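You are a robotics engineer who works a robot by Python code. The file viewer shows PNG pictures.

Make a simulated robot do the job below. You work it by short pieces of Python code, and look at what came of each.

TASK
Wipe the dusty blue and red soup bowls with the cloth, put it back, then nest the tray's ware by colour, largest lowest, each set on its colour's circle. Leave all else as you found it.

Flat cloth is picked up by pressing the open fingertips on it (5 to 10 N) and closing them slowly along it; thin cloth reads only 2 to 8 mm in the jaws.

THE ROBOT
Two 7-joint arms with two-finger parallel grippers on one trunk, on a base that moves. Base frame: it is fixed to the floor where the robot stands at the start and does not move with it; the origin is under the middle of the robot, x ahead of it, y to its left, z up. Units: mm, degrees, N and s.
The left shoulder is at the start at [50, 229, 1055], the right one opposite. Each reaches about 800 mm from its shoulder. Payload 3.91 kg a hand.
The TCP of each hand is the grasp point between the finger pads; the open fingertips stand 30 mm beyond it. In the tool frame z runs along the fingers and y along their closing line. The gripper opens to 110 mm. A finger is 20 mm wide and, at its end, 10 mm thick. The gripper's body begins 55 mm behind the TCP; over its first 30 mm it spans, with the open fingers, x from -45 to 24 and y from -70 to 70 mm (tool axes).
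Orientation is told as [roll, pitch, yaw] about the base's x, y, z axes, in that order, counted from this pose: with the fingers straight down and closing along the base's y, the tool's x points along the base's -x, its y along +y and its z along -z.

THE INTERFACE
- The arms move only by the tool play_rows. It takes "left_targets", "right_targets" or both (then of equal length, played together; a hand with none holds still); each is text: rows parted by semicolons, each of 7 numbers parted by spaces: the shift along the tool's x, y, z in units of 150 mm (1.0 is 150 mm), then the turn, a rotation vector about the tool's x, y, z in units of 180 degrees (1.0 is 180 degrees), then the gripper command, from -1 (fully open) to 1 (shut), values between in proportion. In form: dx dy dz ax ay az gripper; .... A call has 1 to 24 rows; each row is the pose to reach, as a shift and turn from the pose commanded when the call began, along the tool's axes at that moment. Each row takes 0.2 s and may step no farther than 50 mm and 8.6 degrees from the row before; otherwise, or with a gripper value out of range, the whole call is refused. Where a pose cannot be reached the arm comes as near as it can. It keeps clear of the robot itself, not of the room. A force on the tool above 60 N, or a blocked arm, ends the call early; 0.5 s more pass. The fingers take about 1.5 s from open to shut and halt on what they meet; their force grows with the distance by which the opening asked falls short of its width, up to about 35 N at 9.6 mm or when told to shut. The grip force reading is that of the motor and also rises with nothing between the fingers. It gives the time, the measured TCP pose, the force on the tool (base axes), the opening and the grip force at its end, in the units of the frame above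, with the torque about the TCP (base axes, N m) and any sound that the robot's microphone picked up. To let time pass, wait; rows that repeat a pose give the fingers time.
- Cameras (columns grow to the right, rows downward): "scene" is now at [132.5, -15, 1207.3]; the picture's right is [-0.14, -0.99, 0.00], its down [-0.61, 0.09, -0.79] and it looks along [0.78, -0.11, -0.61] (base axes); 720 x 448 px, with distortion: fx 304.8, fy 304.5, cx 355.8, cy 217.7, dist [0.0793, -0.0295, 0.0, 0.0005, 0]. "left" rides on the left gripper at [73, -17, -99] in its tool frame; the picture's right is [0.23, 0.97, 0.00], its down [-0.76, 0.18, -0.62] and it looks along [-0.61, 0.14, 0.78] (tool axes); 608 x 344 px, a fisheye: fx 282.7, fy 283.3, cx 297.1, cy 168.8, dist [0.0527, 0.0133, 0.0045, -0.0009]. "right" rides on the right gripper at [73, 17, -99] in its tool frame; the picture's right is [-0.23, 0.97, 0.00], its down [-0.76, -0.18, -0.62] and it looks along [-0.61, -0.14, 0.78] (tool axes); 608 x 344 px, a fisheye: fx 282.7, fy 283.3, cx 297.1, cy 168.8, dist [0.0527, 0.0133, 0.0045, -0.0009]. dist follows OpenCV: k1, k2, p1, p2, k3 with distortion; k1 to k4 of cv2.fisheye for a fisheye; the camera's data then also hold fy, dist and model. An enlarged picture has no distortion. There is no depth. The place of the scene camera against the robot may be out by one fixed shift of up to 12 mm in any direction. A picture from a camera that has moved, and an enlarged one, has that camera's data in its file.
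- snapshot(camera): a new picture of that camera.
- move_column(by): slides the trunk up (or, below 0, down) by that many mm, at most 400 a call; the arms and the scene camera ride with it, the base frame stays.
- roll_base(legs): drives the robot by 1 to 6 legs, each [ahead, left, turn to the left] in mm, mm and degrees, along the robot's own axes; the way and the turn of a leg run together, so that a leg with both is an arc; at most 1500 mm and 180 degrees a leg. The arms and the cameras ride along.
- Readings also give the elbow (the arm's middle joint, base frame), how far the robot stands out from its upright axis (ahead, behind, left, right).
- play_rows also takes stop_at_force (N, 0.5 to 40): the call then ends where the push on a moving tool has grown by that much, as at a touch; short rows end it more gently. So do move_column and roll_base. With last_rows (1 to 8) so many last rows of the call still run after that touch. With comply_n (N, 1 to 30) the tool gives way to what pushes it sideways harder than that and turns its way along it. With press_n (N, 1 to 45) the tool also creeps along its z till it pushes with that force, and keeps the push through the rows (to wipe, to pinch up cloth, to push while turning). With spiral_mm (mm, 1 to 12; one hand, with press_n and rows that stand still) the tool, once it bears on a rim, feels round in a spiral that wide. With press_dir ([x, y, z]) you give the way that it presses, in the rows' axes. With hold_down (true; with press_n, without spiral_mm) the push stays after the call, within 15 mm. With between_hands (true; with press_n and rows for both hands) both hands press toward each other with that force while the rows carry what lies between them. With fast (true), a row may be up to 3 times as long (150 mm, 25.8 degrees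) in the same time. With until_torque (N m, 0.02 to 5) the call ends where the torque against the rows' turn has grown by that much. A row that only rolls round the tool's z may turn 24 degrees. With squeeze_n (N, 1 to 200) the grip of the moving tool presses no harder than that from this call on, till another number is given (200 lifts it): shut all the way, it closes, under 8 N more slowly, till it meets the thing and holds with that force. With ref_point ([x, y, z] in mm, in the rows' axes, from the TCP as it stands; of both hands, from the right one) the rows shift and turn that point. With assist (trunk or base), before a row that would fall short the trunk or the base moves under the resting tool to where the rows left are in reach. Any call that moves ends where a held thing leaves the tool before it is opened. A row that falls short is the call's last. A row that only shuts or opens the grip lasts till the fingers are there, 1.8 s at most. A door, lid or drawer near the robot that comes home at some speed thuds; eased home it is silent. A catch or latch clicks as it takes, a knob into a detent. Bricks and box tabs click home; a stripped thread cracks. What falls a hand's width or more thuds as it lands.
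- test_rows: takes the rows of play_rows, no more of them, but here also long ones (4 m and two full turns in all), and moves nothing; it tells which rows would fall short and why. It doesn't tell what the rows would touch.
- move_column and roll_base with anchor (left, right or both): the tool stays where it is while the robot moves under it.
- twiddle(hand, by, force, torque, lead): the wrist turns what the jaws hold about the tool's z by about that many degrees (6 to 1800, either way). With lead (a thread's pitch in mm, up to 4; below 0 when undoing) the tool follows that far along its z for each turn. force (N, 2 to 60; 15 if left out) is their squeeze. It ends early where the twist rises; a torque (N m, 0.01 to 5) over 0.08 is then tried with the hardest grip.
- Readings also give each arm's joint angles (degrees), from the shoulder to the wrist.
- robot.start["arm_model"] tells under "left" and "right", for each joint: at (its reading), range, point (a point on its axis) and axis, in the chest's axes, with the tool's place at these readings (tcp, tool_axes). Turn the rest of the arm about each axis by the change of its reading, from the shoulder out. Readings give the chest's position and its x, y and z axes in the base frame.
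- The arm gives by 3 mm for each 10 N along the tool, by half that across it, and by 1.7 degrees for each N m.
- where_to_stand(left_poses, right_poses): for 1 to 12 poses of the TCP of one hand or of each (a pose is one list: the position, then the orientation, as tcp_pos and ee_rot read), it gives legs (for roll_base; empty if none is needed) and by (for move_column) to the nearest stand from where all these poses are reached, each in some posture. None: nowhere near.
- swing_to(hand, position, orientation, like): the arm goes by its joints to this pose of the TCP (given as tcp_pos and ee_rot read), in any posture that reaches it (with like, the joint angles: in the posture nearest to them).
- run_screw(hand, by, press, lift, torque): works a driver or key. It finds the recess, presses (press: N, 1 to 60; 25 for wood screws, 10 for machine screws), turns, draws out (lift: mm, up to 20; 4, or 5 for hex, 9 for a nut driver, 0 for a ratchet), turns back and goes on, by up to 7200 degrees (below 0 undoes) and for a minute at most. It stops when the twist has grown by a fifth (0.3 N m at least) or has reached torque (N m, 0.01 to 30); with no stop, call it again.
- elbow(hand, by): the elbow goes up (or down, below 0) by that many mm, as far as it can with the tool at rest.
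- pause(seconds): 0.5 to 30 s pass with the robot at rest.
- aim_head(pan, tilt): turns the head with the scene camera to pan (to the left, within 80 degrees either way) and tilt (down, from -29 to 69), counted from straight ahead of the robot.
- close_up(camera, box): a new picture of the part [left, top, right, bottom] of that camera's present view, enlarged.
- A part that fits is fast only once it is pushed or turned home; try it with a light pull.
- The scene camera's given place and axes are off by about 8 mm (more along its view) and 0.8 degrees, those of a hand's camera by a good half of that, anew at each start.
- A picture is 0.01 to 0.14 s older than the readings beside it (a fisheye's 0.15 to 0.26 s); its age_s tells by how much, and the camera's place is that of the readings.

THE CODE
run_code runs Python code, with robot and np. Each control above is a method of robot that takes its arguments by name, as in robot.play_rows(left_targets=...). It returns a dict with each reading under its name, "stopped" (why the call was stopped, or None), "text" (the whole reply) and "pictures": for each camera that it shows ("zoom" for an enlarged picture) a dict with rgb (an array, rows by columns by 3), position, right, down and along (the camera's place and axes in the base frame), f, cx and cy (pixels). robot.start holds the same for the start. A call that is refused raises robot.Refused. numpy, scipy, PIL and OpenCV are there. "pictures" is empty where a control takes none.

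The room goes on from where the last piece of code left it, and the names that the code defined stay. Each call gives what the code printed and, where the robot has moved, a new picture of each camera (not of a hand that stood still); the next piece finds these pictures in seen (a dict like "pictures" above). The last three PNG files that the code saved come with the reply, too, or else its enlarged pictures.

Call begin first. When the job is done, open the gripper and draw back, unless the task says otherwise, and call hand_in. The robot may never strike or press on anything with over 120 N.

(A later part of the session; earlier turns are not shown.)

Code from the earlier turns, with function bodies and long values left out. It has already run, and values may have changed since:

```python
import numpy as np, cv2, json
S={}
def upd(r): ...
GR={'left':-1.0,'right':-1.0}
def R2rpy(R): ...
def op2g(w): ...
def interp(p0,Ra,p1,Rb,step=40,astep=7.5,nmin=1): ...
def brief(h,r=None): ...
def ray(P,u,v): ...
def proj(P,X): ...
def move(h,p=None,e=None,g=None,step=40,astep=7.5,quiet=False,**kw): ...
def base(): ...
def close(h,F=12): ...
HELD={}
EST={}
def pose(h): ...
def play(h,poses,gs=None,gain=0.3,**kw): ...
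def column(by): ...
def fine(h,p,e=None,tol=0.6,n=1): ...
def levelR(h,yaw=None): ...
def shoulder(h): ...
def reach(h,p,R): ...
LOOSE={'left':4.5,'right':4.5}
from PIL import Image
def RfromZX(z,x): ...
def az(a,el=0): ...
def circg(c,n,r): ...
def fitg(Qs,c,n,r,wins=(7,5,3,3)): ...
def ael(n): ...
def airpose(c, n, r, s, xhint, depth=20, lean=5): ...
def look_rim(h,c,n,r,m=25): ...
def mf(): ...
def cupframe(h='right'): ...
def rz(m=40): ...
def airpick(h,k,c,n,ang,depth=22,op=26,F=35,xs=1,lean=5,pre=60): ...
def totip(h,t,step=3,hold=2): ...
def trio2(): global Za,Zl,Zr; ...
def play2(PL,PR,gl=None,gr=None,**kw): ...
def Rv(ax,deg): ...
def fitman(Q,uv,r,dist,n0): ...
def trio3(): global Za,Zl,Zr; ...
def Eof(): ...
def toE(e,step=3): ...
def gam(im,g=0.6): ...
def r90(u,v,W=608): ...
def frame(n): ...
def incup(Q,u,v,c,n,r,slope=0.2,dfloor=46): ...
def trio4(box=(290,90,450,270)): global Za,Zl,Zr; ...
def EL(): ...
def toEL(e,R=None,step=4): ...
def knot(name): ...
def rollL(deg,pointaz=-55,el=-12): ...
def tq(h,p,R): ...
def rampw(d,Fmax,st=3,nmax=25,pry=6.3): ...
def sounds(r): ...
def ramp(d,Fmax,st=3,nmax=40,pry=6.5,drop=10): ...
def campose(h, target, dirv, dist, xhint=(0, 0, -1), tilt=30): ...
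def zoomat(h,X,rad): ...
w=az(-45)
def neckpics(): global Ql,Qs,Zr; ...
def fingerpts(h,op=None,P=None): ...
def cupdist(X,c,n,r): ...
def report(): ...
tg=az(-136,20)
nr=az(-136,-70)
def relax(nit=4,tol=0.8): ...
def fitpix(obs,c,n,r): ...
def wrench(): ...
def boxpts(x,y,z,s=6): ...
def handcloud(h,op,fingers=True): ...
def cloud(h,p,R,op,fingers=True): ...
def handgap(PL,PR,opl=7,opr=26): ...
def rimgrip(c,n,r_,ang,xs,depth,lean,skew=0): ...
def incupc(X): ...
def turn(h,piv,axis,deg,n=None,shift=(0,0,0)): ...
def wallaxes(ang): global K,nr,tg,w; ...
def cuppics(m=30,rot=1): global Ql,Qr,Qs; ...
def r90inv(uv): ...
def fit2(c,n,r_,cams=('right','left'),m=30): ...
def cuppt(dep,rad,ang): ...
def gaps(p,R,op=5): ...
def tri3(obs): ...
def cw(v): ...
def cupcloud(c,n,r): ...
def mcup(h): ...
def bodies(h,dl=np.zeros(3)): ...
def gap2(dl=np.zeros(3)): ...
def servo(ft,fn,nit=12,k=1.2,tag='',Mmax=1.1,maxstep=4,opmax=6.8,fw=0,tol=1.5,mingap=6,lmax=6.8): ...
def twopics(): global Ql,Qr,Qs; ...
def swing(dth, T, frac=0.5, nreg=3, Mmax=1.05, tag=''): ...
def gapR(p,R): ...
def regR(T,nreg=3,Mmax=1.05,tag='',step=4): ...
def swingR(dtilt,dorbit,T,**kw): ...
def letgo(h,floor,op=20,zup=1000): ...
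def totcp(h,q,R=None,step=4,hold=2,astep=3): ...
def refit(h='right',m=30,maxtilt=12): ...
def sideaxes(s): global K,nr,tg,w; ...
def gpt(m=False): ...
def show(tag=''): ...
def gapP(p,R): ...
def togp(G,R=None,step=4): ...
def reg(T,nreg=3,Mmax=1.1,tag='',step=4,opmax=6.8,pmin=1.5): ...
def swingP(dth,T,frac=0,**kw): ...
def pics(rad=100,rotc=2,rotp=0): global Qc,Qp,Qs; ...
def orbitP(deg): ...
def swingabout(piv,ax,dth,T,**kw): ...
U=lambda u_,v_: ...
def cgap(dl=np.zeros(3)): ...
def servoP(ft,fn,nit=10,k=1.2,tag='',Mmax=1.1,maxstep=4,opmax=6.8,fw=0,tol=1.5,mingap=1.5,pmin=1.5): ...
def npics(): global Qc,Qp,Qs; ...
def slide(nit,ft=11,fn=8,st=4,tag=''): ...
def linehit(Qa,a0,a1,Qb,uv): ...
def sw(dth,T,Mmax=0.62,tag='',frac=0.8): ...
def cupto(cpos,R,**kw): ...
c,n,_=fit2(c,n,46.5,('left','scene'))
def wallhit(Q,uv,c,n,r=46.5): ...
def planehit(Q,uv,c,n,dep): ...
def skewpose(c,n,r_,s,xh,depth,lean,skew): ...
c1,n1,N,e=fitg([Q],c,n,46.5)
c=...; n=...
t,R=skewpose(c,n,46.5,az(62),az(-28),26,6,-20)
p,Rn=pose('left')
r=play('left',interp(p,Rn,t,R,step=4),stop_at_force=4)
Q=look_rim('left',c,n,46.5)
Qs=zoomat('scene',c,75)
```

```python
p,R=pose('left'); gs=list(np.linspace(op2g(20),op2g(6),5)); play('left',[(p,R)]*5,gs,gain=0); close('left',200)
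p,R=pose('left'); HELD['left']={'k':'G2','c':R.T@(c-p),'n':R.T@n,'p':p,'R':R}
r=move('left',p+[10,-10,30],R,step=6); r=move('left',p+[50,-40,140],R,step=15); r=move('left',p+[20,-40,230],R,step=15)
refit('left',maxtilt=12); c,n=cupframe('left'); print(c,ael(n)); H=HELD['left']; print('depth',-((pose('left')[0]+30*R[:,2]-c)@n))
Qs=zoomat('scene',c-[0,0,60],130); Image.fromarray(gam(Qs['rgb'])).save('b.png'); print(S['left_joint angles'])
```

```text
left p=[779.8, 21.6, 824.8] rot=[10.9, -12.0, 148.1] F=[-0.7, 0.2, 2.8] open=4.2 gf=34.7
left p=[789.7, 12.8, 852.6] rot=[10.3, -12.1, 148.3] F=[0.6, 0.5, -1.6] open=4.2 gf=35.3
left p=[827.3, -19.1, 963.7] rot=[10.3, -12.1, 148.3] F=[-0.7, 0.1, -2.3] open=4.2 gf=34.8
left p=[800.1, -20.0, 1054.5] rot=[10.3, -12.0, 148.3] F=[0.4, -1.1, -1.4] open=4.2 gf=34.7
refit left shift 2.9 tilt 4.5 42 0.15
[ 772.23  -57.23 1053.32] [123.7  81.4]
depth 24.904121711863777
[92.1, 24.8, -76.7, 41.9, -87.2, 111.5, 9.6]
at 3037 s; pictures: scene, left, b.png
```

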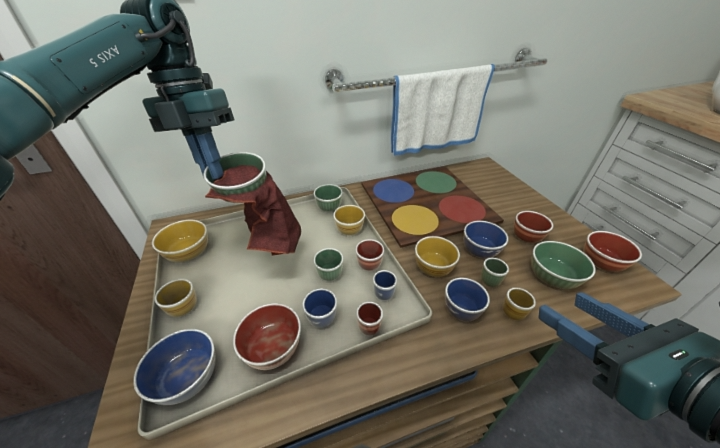

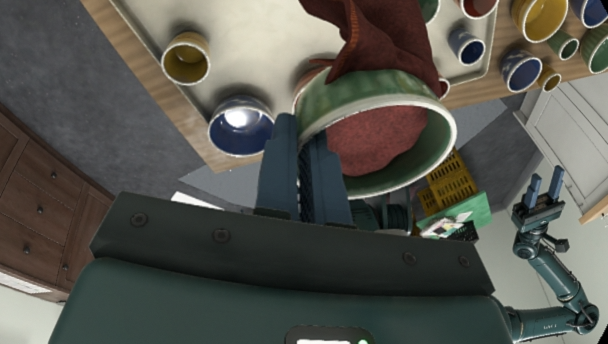

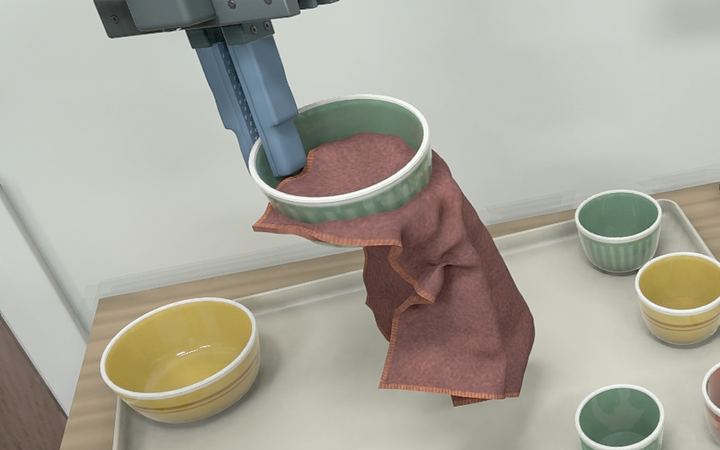

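```python
r=column(45)
H=HELD['left']; H['R']=pose('left')[1]; R1=levelR('left'); R2=Rv([0,0,1],122)@R1
r=cupto([700,-50,1070],Rv([0,0,1],60)@R1,step=15,astep=5); print(S['left_joint angles'])
r=cupto([670,-40,1060],R2,step=15,astep=5); print(S['left_joint angles'])
c,n=cupframe('left'); Dg=c-20*n+63*az(240)
R=RfromZX(az(60,-3),az(-30)); t=Dg-R[:,2]*130
print(t,reach('right',t,R),R2rpy(R))
r=move('right',[520,-300,1040],RfromZX(az(40,-10),[0.3,-0.3,1]),g=op2g(30)); r=move('right',t,R); print(S['right_joint angles'])
Qs=zoomat('scene',Dg,75); Image.fromarray(gam(Qs['rgb'])).save('a.png')
Qr=zoomat('right',Dg,60); Image.fromarray(gam(Qr['rgb'])).save('b.png')
```

```text
left p=[678.4, -6.5, 1074.1] rot=[6.8, -20.2, -150.6] F=[-0.3, 0.3, 0.1] open=4.2 gf=35.1
[85.7, 52.7, -76.7, 94.1, -71.9, 92.4, 93.9]
left p=[622.2, -35.7, 1062.4] rot=[6.3, -20.0, -88.5] F=[-0.3, 0.7, -0.8] open=4.2 gf=34.8
[46.4, 39.1, -29.7, 122.1, -110.8, 108.7, 170.1]
[ 573.33 -206.61 1046.52] 387.2095900027434 [-87.   0. 150.]
right p=[519.9, -301.1, 1039.9] rot=[-66.1, 65.0, 152.0] F=[0.2, -0.1, 0.6] open=29.5 gf=0.0
right p=[573.1, -205.6, 1047.2] rot=[-86.8, -0.1, 150.2] F=[0.7, -0.1, 0.1] open=29.5 gf=0.1
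[59.0, 47.0, -81.2, 108.7, 165.1, -19.1, 169.1]
at 3052 s; pictures: scene, right, left, a.png, b.png
```

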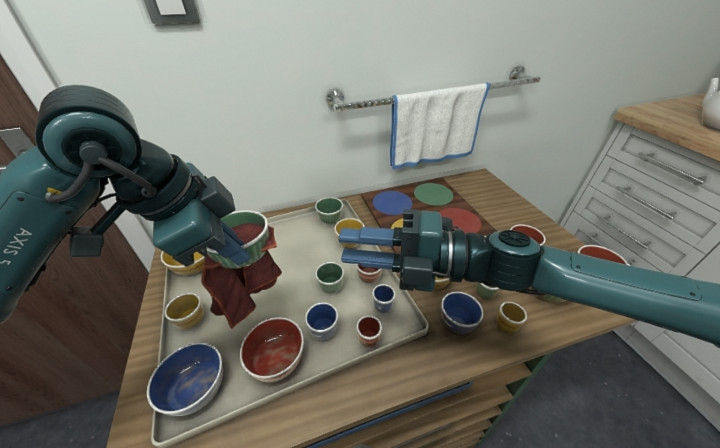

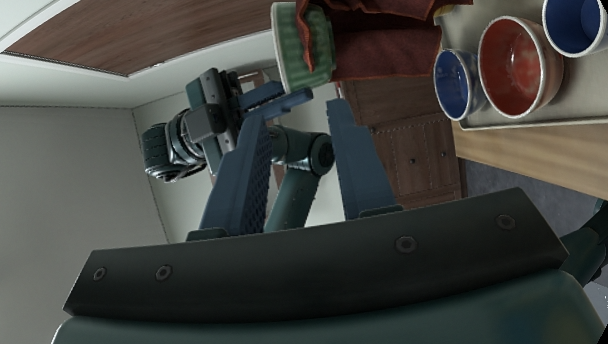

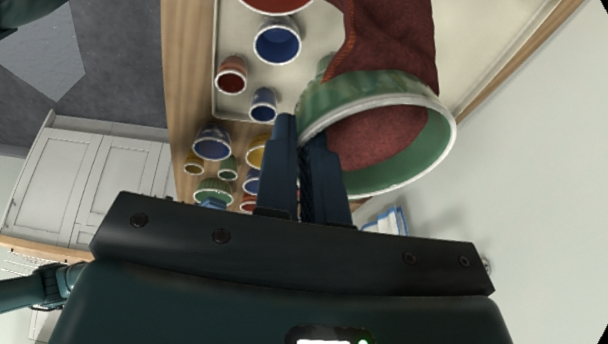

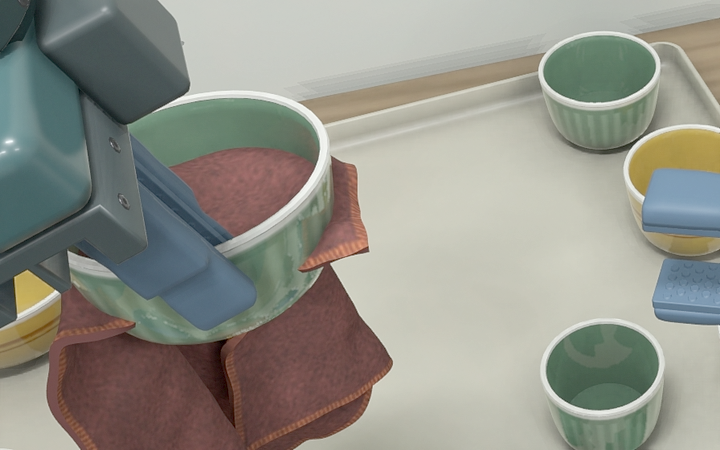

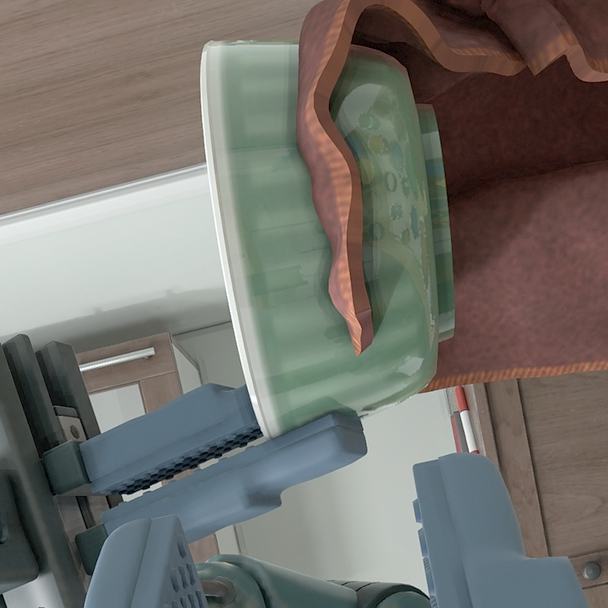

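```python
c,n,_=fit2(c,n,46.5,('left','scene'),m=20)
p,R=pose('left'); H.update(c=R.T@(c-p),n=R.T@n,p=p,R=R)
def cyl(P): v=P-c; dep=-(v@n); u=v+dep*n; return 'dep %.1f r %.1f az %.0f'%(dep,np.linalg.norm(u),np.degrees(np.arctan2(u[1],u[0]))%360)
D,res=tri3([(Qs,(368,250)),(Qr,(366,312))]); print(D,res,cyl(D))
Dx,res=tri3([(Qs,(300,268)),(Qr,(360,352))]); print(Dx,res,cyl(Dx))
for uv in [(358,210),(356,168)]:
    P=linehit(Qr,(356,270),(355,160),Qs,uv); print(P,cyl(P))
print(cyl(pose('left')[0]+20*pose('left')[1][:,2]))
p,R=pose('right')
for a in [60,120,180]: r=move('right',p-R[:,2]*20,Rv(R[:,2],-a)@R,quiet=True,astep=8)
print(S['right_joint angles'],pose('right'))
```

```text
fit [ 671.44  -41.43 1052.24] [41.9 86.1] 100 0.28
[ 636.23  -93.99 1028.47] [1.7, 1.7] dep 27.9 r 61.6 az 237
[ 632.98  -71.47 1030.78] [1.8, 1.8] dep 24.7 r 47.2 az 218
[ 665.89  -93.77 1023.01] dep 31.8 r 51.1 az 266
[ 696.18  -96.31 1016.81] dep 36.6 r 59.5 az 297
dep 10.4 r 45.8 az 182
[27.3, 37.5, -39.5, 110.3, 112.7, -39.1, 27.9] (array([ 562.97, -223.67, 1047.73]), array([[-0.87,  0.03,  0.5 ],
       [ 0.5 ,  0.05,  0.86],
       [-0.  ,  1.  , -0.05]]))
at 3058 s; pictures: scene, right, 3662_zoom.png, 3664_zoom.png
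```

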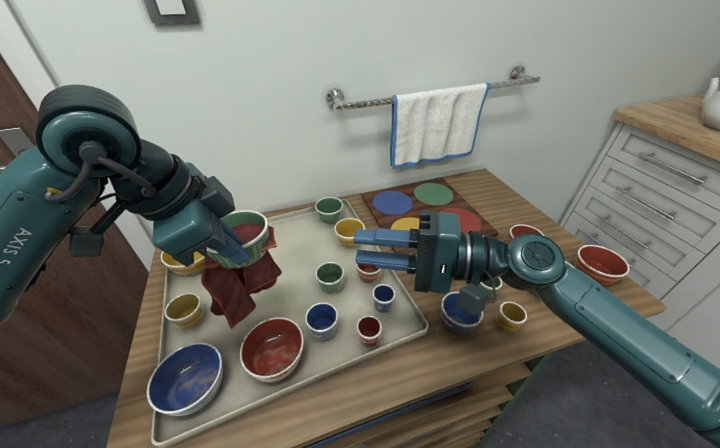

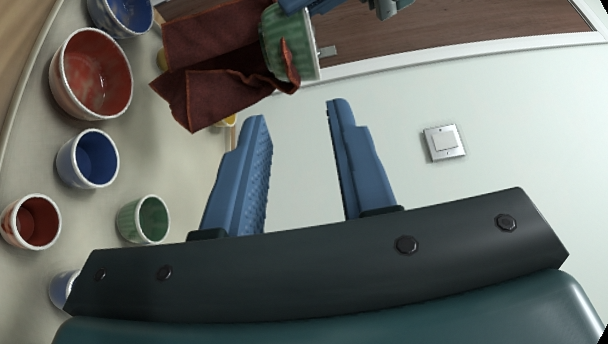

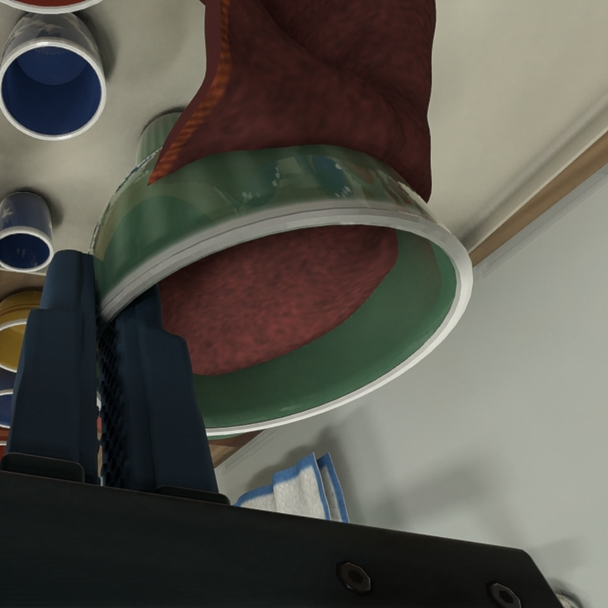

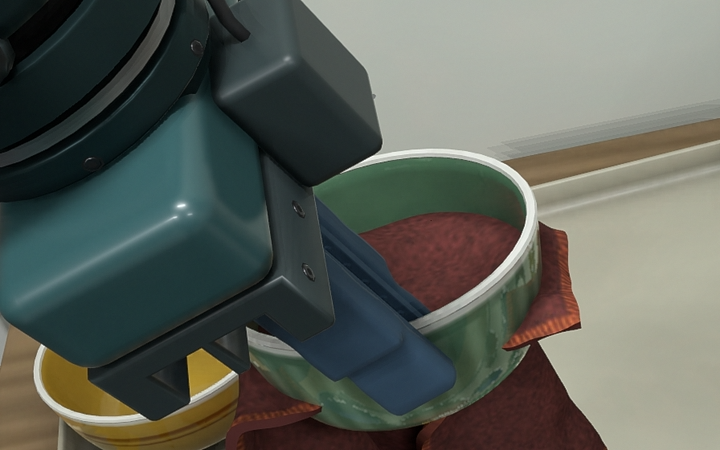

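```python
R=RfromZX(az(57,0),az(147)); t=D-R[:,2]*(30+25)
print('gap',handgap(pose('left'),(D-R[:,2]*20,R),5,26))
r=move('right',t,R,g=op2g(26),step=15); fine('right',t,R); upd(robot.pause(seconds=0.5))
c,n,Qq=fit2(c+[0,0,4],np.array([0,0,1.]),46.5,('left','scene','right'),m=20)
Qs=zoomat('scene',D,50); Image.fromarray(gam(Qs['rgb'])).save('a.png')
Qr=zoomat('right',D,45); Image.fromarray(gam(Qr['rgb'])).save('b.png')
Z=Image.fromarray(gam(Qq[2]['rgb'])); from PIL import ImageDraw; dr=ImageDraw.Draw(Z)
for u,v in proj(Qq[2],circg(c,n,46.5)): dr.ellipse([u-1,v-1,u+1,v+1],fill=(255,0,0))
Z.save('c.png'); print(proj(Qs,np.array([D])),proj(Qr,np.array([D])))
```

```text
gap 24.672451967325507
right p=[607.3, -141.8, 1028.6] rot=[89.9, 0.4, -32.9] F=[0.0, -0.5, -0.3] open=25.4 gf=0.0
fit [ 671.74  -41.5  1051.93] [40.2 86.1] 100 0.25
[[361.41 228.39]] [[306.15 312.12]]
at 3060 s; pictures: scene, right, a.png, b.png, c.png
```

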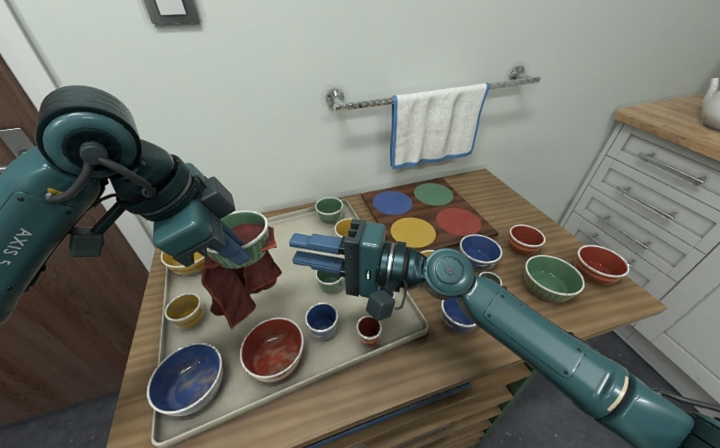

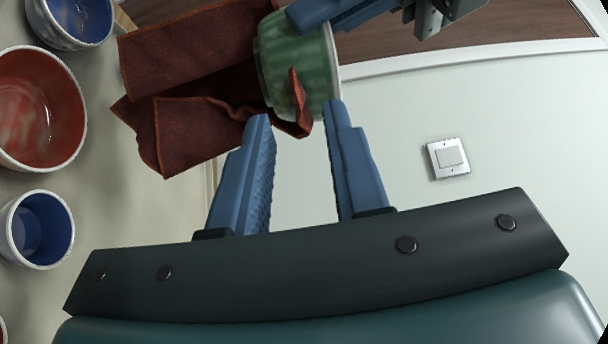

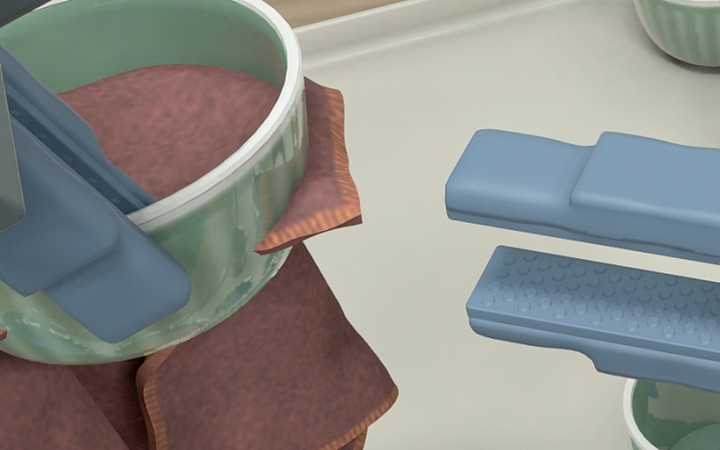

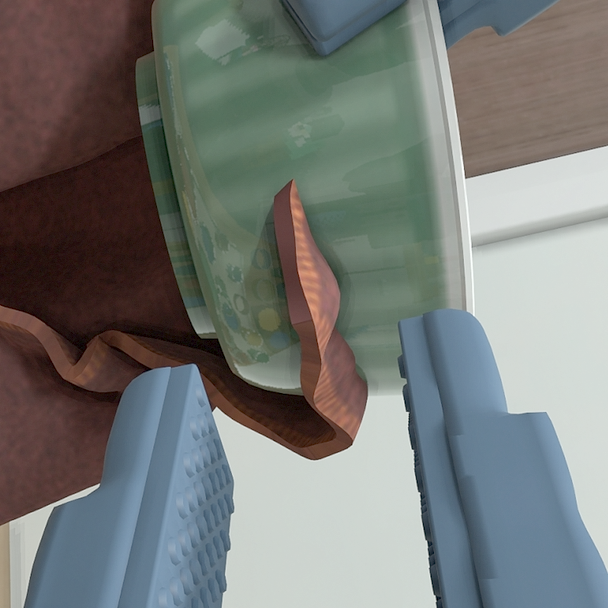

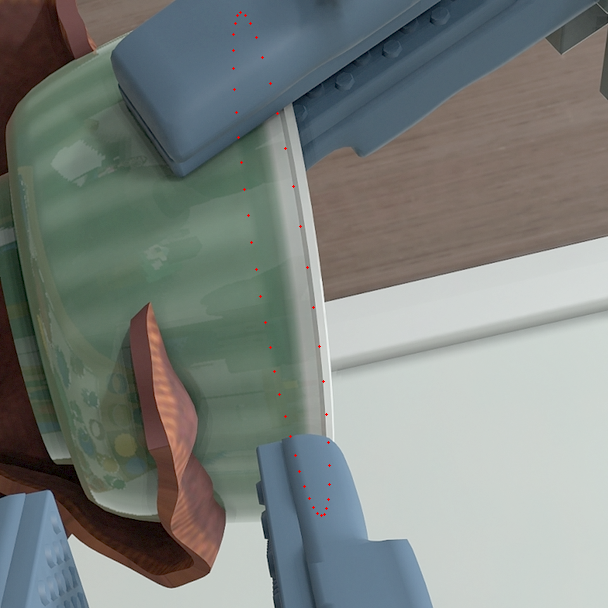

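```python
p,R=pose('left'); H.update(c=R.T@(c-p),n=R.T@n,p=p,R=R)
D,res=tri3([(Qs,(361,218)),(Qr,(302,322))]); print(D,res,cyl(D))
sD=D-c; sD-=n*(sD@n); sD/=np.linalg.norm(sD); tD=np.cross(n,sD)
R=RfromZX(-sD,-tD); print(R[:,0])
depD=-(D-c)@n
tipP=c-n*(depD-1)+sD*47.5+tD*1.0
t=tipP-30*R[:,2]
r=move('right',t-R[:,2]*14,R,g=op2g(22),step=8); fine('right',t-R[:,2]*14,R)
p,Rn=pose('right'); r=play('right',interp(p,Rn,t,R,step=2),stop_at_force=2); brief('right',r); print(mf())
Qs=zoomat('scene',D,50); Image.fromarray(gam(Qs['rgb'])).save('a.png')
Qr=zoomat('right',D,45); Image.fromarray(gam(Qr['rgb'])).save('b.png')
```

```text
[ 639.81  -93.95 1027.56] [0.6, 0.6] dep 28.2 r 59.7 az 239
[-0.86  0.51  0.02]
right p=[624.3, -121.8, 1030.3] rot=[86.4, 1.1, -31.0] F=[0.0, -0.8, -0.1] open=21.6 gf=0.1
right p=[630.1, -108.2, 1030.1] rot=[86.4, 1.1, -31.0] F=[0.3, -0.3, 0.0] open=21.6 gf=0.0
(array([ 0.26,  0.21, -1.39]), array([-0.1 ,  0.34,  0.02]))
at 3064 s; pictures: scene, right, a.png, b.png
```

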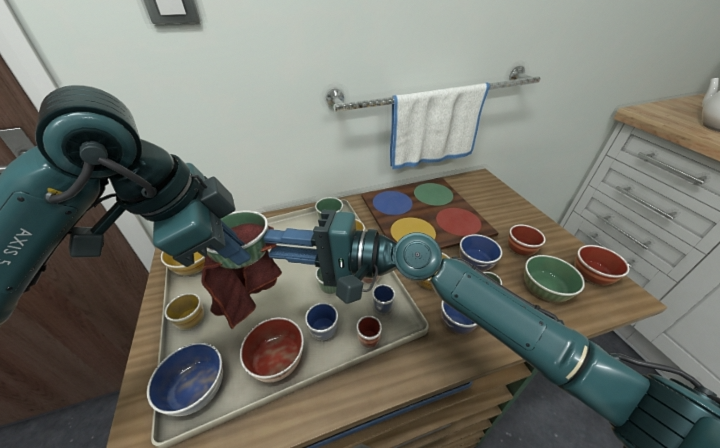

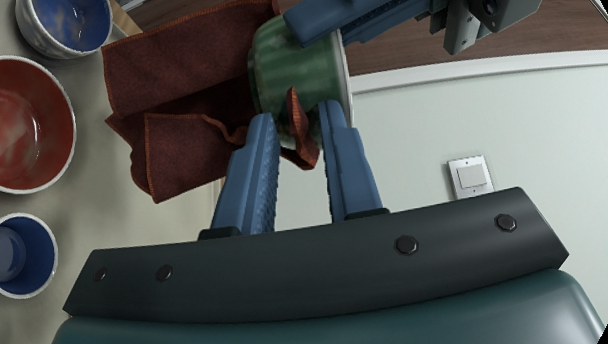

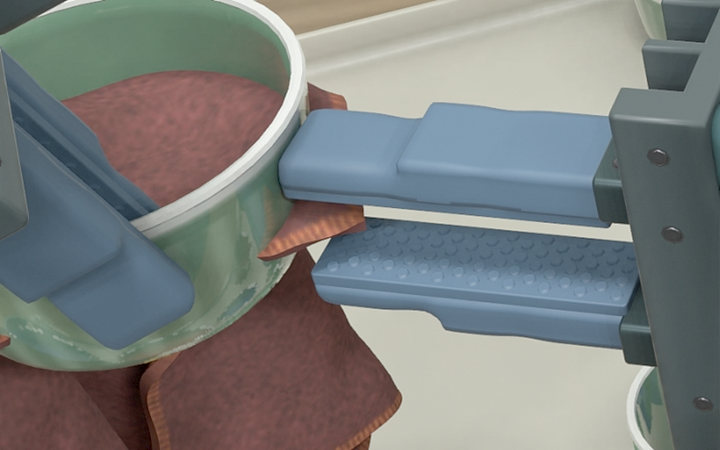

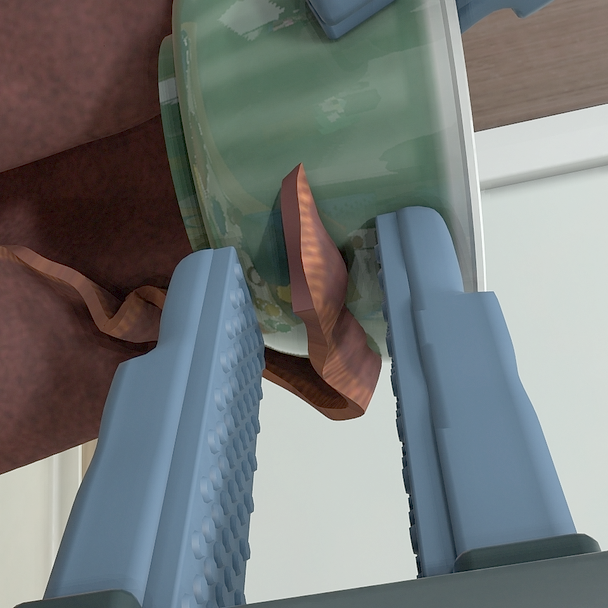

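```python
p,R=pose('right'); gs=list(np.linspace(op2g(22),op2g(6),5)); play('right',[(p,R)]*5,gs,gain=0); close('right',200)
LOOSE['left']=60; LOOSE['right']=60; GP=np.array([0,0,20.])
sideaxes(sD); print(tg,nr,w)
def step(dl,tag=''):
    p,R=pose('right'); r=play('right',[(p+dl,R)]*2,gain=0)
    if r['stopped'] or 'out of reach' in r['text']: print('STOP/SHORT',r['text'][:200])
    return show(tag+' '+cyl(gpt(True))+' cg %.1f'%cgap())
f,M=show('start')
for i in range(9):
    f,M=step(n*3+sD*(0.9 if i<4 else 0))
    if np.linalg.norm(M)>0.5 or S['right_opening']<1.2: break
Qs=zoomat('scene',c,80); Image.fromarray(gam(Qs['rgb'])).save('a.png')
Qr=zoomat('right',D+[0,0,15],55); Image.fromarray(gam(np.ascontiguousarray(np.rot90(Qr['rgb'],1)))).save('b.png')
```

```text
right p=[630.6, -109.4, 1030.2] rot=[86.4, 1.1, -31.0] F=[0.5, -0.7, 0.5] open=1.9 gf=35.3
[-0.04 -0.12  0.99] [-0.51 -0.85 -0.12] [ 0.86 -0.51 -0.02]
start ft -0.7 fn -0.3 fw -0.0 M [ 0.05 -0.03 -0.01] op cup 4.2 pul 1.9 gf 35 gap 2 G-K t 24 n 14 w 0 L 28
 dep 24.5 r 57.5 az 240 cg 0.1 ft 1.5 fn 0.8 fw -0.2 M [ 0.03 -0.11 -0.04] op cup 4.2 pul 1.9 gf 35 gap 2 G-K t 27 n 13 w 1 L 30
 dep 22.8 r 59.2 az 240 cg 0.9 ft 3.1 fn 2.4 fw 0.3 M [ 0.05 -0.22  0.04] op cup 4.2 pul 1.9 gf 35 gap 2 G-K t 28 n 15 w 1 L 32
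 dep 20.4 r 58.6 az 240 cg -0.2 ft 4.2 fn 2.5 fw 0.3 M [ 0.03 -0.26  0.06] op cup 4.2 pul 1.9 gf 35 gap 1 G-K t 31 n 14 w 0 L 34
 dep 16.7 r 60.0 az 239 cg 0.2 ft 5.4 fn 2.4 fw 0.0 M [ 0.   -0.3   0.04] op cup 4.2 pul 1.9 gf 35 gap 0 G-K t 35 n 14 w 0 L 38
 dep 14.6 r 59.5 az 240 cg -0.0 ft 6.4 fn 1.3 fw -0.2 M [-0.02 -0.3  -0.02] op cup 4.3 pul 1.9 gf 35 gap 2 G-K t 39 n 13 w 1 L 41
 dep 10.6 r 60.9 az 241 cg 1.5 ft 6.0 fn 0.8 fw -0.2 M [-0.   -0.27  0.01] op cup 3.8 pul 1.9 gf 34 gap 2 G-K t 41 n 14 w 2 L 43
 dep 5.7 r 60.6 az 240 cg 1.3 ft 5.2 fn 1.2 fw 0.8 M [-0.01 -0.22  0.  ] op cup 3.6 pul 1.9 gf 35 gap 2 G-K t 45 n 13 w 0 L 47
 dep 5.2 r 60.3 az 240 cg 1.1 ft 6.9 fn 0.7 fw 0.5 M [-0.04 -0.3  -0.06] op cup 3.6 pul 1.9 gf 35 gap 1 G-K t 47 n 12 w 1 L 48
 dep -0.2 r 60.7 az 241 cg 1.0 ft 7.5 fn 1.5 fw 1.3 M [-0.03 -0.29 -0.01] op cup 3.0 pul 2.3 gf 35 gap 2 G-K t 52 n 12 w 1 L 53
at 3085 s; pictures: scene, right, left, a.png, b.png
```

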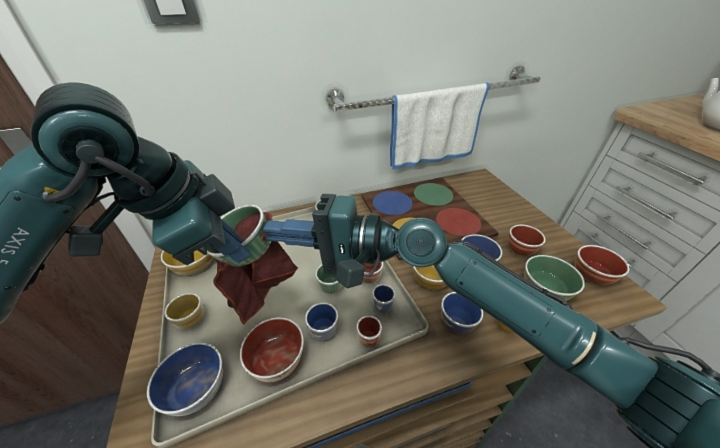

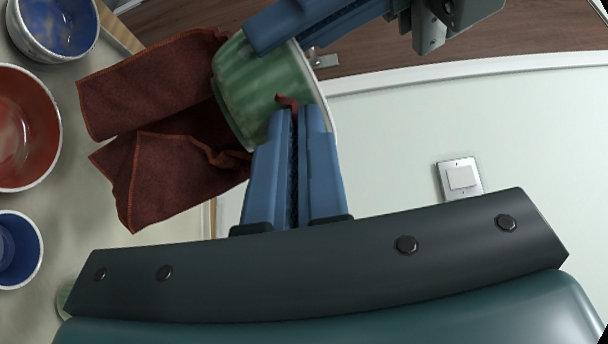

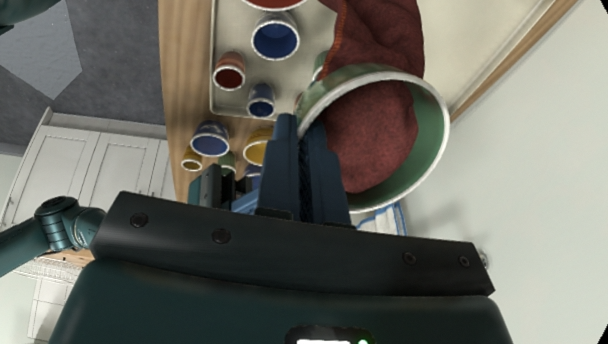

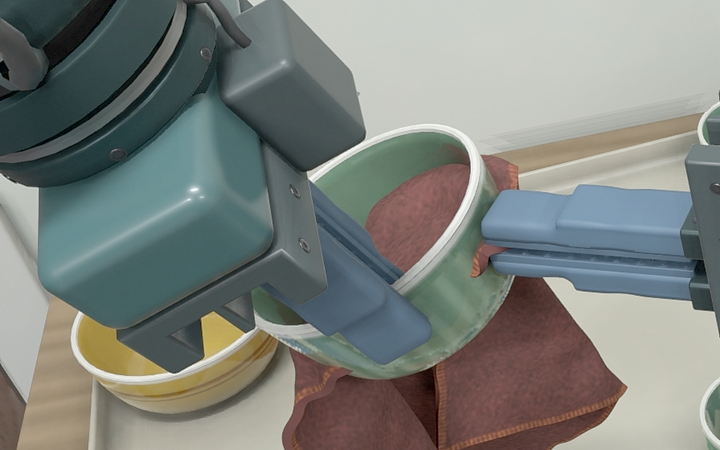

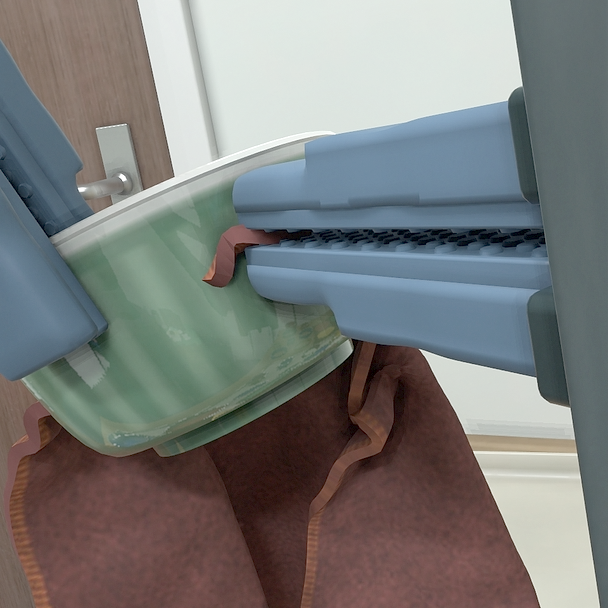

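```python
f,M=step(-n*3+sD*1); f,M=step(-n*2+sD*0.5)
pl,Rl=pose('left'); pc=pl+18*Rl[:,2]
best=None
Ql=look_rim('left',c,n,46.5,m=35); Qs=zoomat('scene',c,80)
for a in [-30,-25,-20,20,25,30]:
    Q_=Rv(Rl[:,1],a); c0=pc+Q_@(c-pc); n0=Q_@n
    if n0@sD>0: continue
    c1,n1,N,e=fitg([Ql,Qs],c0,n0,46.5,wins=(14,10,7,5,3)); print(a,c1,ael(n1),N,'%.2f'%e)
    if best is None or N/(e+0.1)>best[0]: best=(N/(e+0.1),c1,n1)
c,n=best[1:]; H.update(c=Rl.T@(c-pl),n=Rl.T@n,p=pl,R=Rl)
print('D',cyl(gpt(True)),'tip',cyl(pl+30*Rl[:,2]),'skew',np.degrees(np.arcsin(n@Rl[:,0])))
Z=Image.fromarray(gam(Qs['rgb'])); dr=ImageDraw.Draw(Z)
for u,v in proj(Qs,circg(c,n,46.5)): dr.ellipse([u-1,v-1,u+1,v+1],fill=(255,0,0))
Z.save('a.png')
```

```text
 dep 3.5 r 62.3 az 239 cg 2.1 ft 5.6 fn 2.4 fw 0.7 M [ 0.01 -0.21  0.05] op cup 3.0 pul 2.1 gf 35 gap 2 G-K t 48 n 14 w -0 L 50
 dep 4.8 r 61.4 az 240 cg -0.3 ft 4.6 fn 2.7 fw 1.0 M [ 0.01 -0.2   0.03] op cup 3.0 pul 2.1 gf 35 gap 0 G-K t 46 n 13 w 1 L 48
-30 [ 672.08  -40.44 1049.48] [93.1 68.3] 98 0.45
-25 [ 670.99  -40.91 1052.78] [84.5 70.2] 87 0.21
-20 [ 670.99  -40.91 1052.78] [84.5 70.2] 87 0.21
D dep 20.9 r 58.1 az 238 tip dep 20.2 r 44.0 az 179 skew -0.17593215120713365
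at 3088 s; pictures: scene, a.png
```

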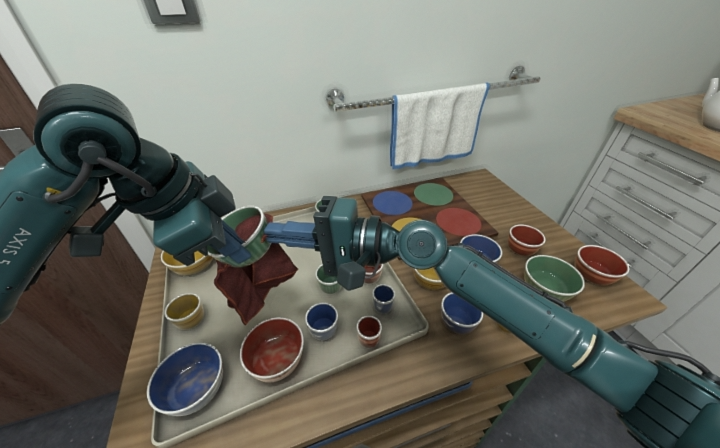

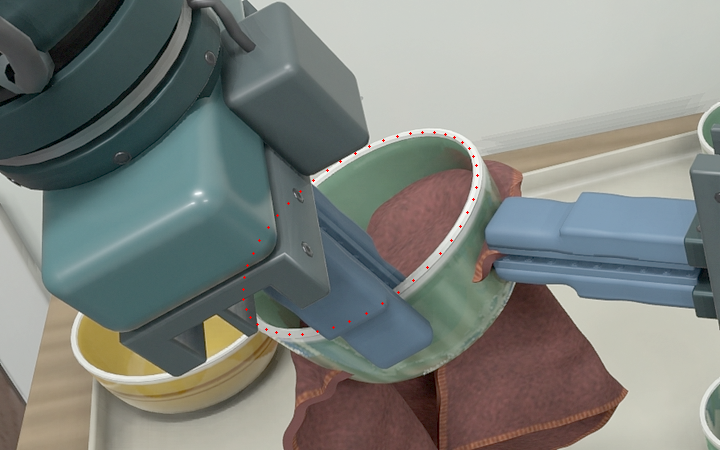

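```python
G=gpt(); sD=G-c; sD-=n*(sD@n); sD/=np.linalg.norm(sD); tD=np.cross(n,sD); sideaxes(sD); print(w@tD)
R=RfromZX(-nr,-tD)
p,R_=pose('right'); ps=interp(G,R_,G,R,step=3,astep=3); r=play('right',[(a-b@GP,b) for a,b in ps],gain=0)
f,M=step(np.zeros(3))
sw_=np.sign(w@tD)
def servoD(ft,fn,fw,nit=6,Mx=0.6,My=0.3,Mz=0.42,mx=2.5,k=0.6):
    f,M=show('')
    for i in range(nit):
        e=ft*tg+fn*nr+fw*w-f
        if np.linalg.norm(e)<1.0: return True
        dl=e*k; dl*=min(1,mx/np.linalg.norm(dl)); f,M=step(dl)
        if abs(M[0])>Mx or abs(M[1])>My or abs(M[2])>Mz or S['right_opening']<1.2: print('limit'); return False
    return True
ok=servoD(2,8,4*sw_) and servoD(3,11,8*sw_) and servoD(4,13,11*sw_)
Qs=zoomat('scene',c,80); Image.fromarray(gam(Qs['rgb'])).save('a.png')
Qr=zoomat('right',gpt(),55); Image.fromarray(gam(np.ascontiguousarray(np.rot90(Qr['rgb'],1)))).save('b.png')
```

```text
1.0
 dep 19.2 r 59.4 az 238 cg 1.7 ft 2.6 fn 3.1 fw 1.1 M [ 0.05 -0.17  0.05] op cup 3.0 pul 2.1 gf 36 gap 2 G-K t 32 n 14 w 1 L 35
 ft 2.6 fn 2.8 fw 1.0 M [ 0.05 -0.15  0.07] op cup 3.0 pul 2.1 gf 35 gap 2 G-K t 32 n 14 w 1 L 35
 dep 20.3 r 59.7 az 238 cg 2.8 ft 2.6 fn 4.5 fw 2.3 M [ 0.03 -0.2   0.05] op cup 3.0 pul 2.1 gf 34 gap 3 G-K t 31 n 15 w 1 L 34
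 dep 20.7 r 61.1 az 237 cg 1.8 ft 2.8 fn 7.5 fw 2.8 M [ 0.03 -0.17  0.15] op cup 3.0 pul 2.1 gf 35 gap 2 G-K t 31 n 16 w 0 L 35
 dep 21.9 r 61.3 az 239 cg 2.6 ft 2.2 fn 6.8 fw 3.4 M [ 0.05 -0.17  0.11] op cup 3.0 pul 2.1 gf 35 gap 3 G-K t 30 n 16 w 2 L 34
 dep 22.4 r 61.6 az 240 cg 2.6 ft 1.6 fn 7.5 fw 4.0 M [ 0.05 -0.21  0.09] op cup 3.0 pul 2.1 gf 35 gap 3 G-K t 29 n 17 w 2 L 34
 ft 2.0 fn 7.2 fw 4.0 M [ 0.1  -0.22  0.15] op cup 3.0 pul 2.1 gf 35 gap 3 G-K t 29 n 17 w 2 L 34
 dep 20.1 r 61.6 az 238 cg 3.2 ft 1.8 fn 9.1 fw 5.4 M [ 0.06 -0.24  0.15] op cup 3.0 pul 2.1 gf 35 gap 3 G-K t 32 n 17 w 1 L 36
 dep 21.2 r 63.2 az 240 cg 3.1 ft 3.0 fn 10.0 fw 6.4 M [ 0.06 -0.27  0.12] op cup 3.0 pul 2.1 gf 35 gap 3 G-K t 31 n 18 w 4 L 36
 dep 20.7 r 62.4 az 242 cg 1.7 ft 2.5 fn 10.9 fw 7.4 M [ 0.03 -0.31  0.13] op cup 3.0 pul 2.1 gf 35 gap 2 G-K t 31 n 17 w 5 L 36
 ft 2.9 fn 11.0 fw 7.3 M [ 0.01 -0.28  0.14] op cup 3.0 pul 2.1 gf 35 gap 2 G-K t 31 n 17 w 5 L 36
 dep 19.5 r 62.6 az 242 cg 1.6 ft 2.9 fn 12.2 fw 9.5 M [ 0.08 -0.35  0.16] op cup 3.0 pul 2.1 gf 35 gap 2 G-K t 32 n 17 w 5 L 37
 dep 21.1 r 64.7 az 242 cg 3.6 ft 3.8 fn 12.1 fw 8.3 M [ 0.01 -0.36  0.19] op cup 2.9 pul 2.1 gf 35 gap 4 G-K t 31 n 20 w 5 L 37
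 dep 21.0 r 65.3 az 244 cg 3.8 ft 3.3 fn 11.9 fw 8.3 M [ 0.05 -0.29  0.22] op cup 3.1 pul 2.1 gf 36 gap 5 G-K t 33 n 20 w 8 L 40
 dep 20.4 r 65.4 az 245 cg 4.3 ft 2.6 fn 9.0 fw 7.2 M [ 0.04 -0.28  0.17] op cup 2.8 pul 2.1 gf 35 gap 7 G-K t 32 n 22 w 9 L 40
 dep 18.7 r 68.9 az 247 cg 7.1 ft 2.6 fn 10.3 fw 9.1 M [ 0.05 -0.3   0.13] op cup 2.8 pul 2.1 gf 35 gap 7 G-K t 34 n 23 w 11 L 42
 dep 21.4 r 70.6 az 247 cg 9.6 ft 3.3 fn 11.0 fw 9.9 M [ 0.04 -0.33  0.16] op cup 2.8 pul 2.1 gf 35 gap 10 G-K t 32 n 25 w 12 L 42
at 3116 s; pictures: scene, right, left, a.png, b.png
```

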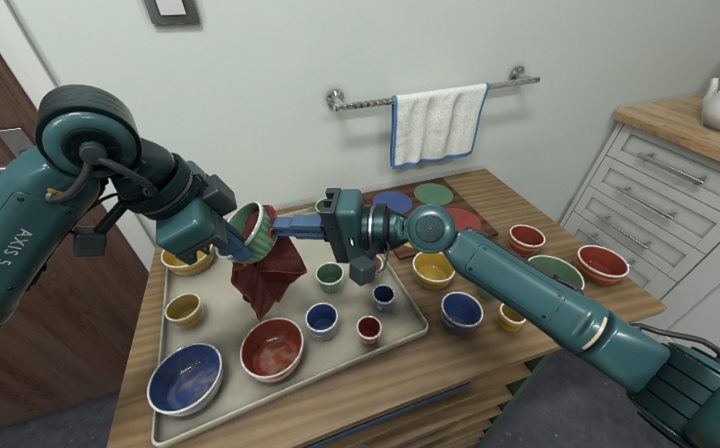

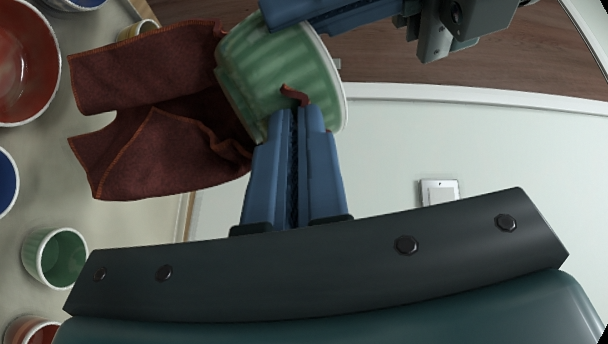

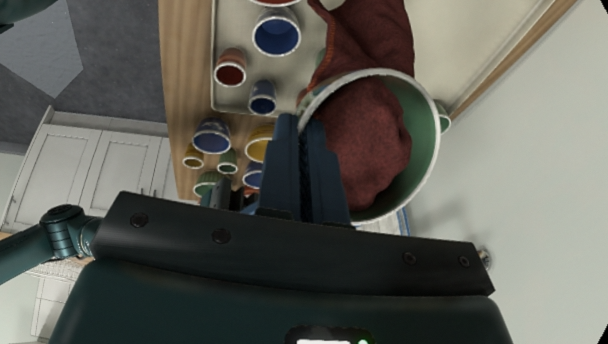

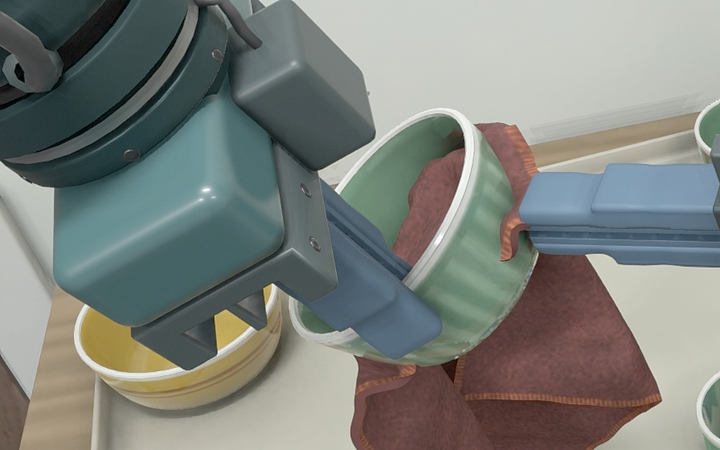

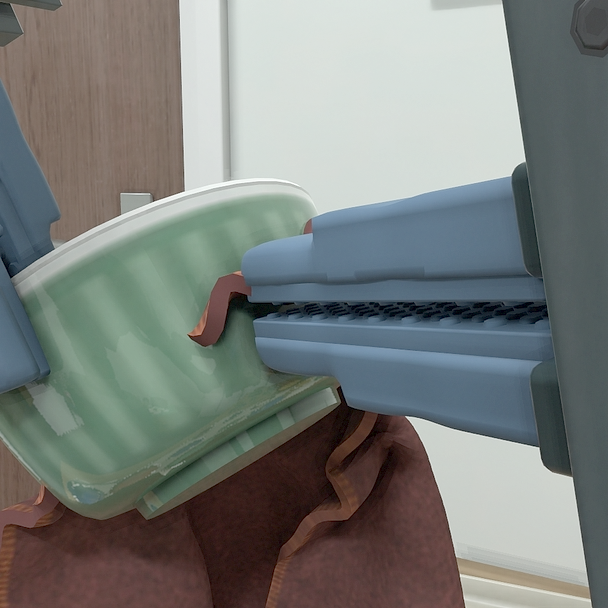

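```python
ok=servoD(0.7,0.3,0,nit=8,Mx=9,My=9,Mz=9,mx=3)
pl,Rl=pose('left'); gs=list(np.linspace(1,op2g(3),2))+list(np.linspace(op2g(4),op2g(16),8)); play('left',[(pl,Rl)]*len(gs),gs,gain=0); GR['left']=op2g(16)
print(mf(),S['right_opening'],S['right_grasp_force'],S['right_torque'])
Qs=zoomat('scene',c,90); Image.fromarray(gam(Qs['rgb'])).save('a.png')
Qr=zoomat('right',gpt(),65); Image.fromarray(gam(np.ascontiguousarray(np.rot90(Qr['rgb'],1)))).save('b.png')
```

```text
ft 3.2 fn 11.0 fw 9.9 M [ 0.01 -0.33  0.18] op cup 2.8 pul 2.1 gf 36 gap 10 G-K t 32 n 25 w 12 L 42
 dep 20.1 r 69.4 az 247 cg 9.0 ft 3.0 fn 8.9 fw 8.2 M [ 0.01 -0.26  0.15] op cup 2.8 pul 2.1 gf 35 gap 9 G-K t 33 n 23 w 11 L 42
 dep 20.5 r 67.4 az 247 cg 8.0 ft 2.6 fn 7.1 fw 6.4 M [-0.01 -0.29  0.13] op cup 2.8 pul 2.1 gf 35 gap 8 G-K t 32 n 21 w 11 L 40
 dep 19.6 r 65.5 az 246 cg 7.4 ft 2.8 fn 5.0 fw 4.5 M [ 0.02 -0.17  0.13] op cup 2.8 pul 2.1 gf 35 gap 7 G-K t 33 n 20 w 10 L 39
 dep 21.7 r 63.6 az 246 cg 6.0 ft 1.5 fn 3.9 fw 3.5 M [ 0.03 -0.16  0.05] op cup 2.7 pul 2.1 gf 35 gap 6 G-K t 30 n 18 w 9 L 36
 dep 20.2 r 63.7 az 243 cg 7.5 ft 0.1 fn 1.8 fw 1.3 M [ 0.08 -0.05  0.03] op cup 2.7 pul 2.1 gf 35 gap 8 G-K t 30 n 19 w 7 L 36
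 dep 21.7 r 63.5 az 243 cg 7.7 ft -0.0 fn 1.0 fw 0.7 M [ 0.03 -0.    0.03] op cup 2.7 pul 2.1 gf 36 gap 8 G-K t 30 n 18 w 6 L 36
 dep 20.9 r 62.0 az 243 cg 6.4 ft 0.4 fn -0.3 fw 0.1 M [ 0.04 -0.02 -0.04] op cup 2.7 pul 2.1 gf 35 gap 7 G-K t 31 n 17 w 6 L 36
(array([-0.34, -0.3 ,  0.23]), array([-0.01,  0.1 , -1.42])) 2.1 34.9 [-0.03, 0.07, 0.04]
at 3134 s; pictures: scene, right, left, a.png, b.png
```

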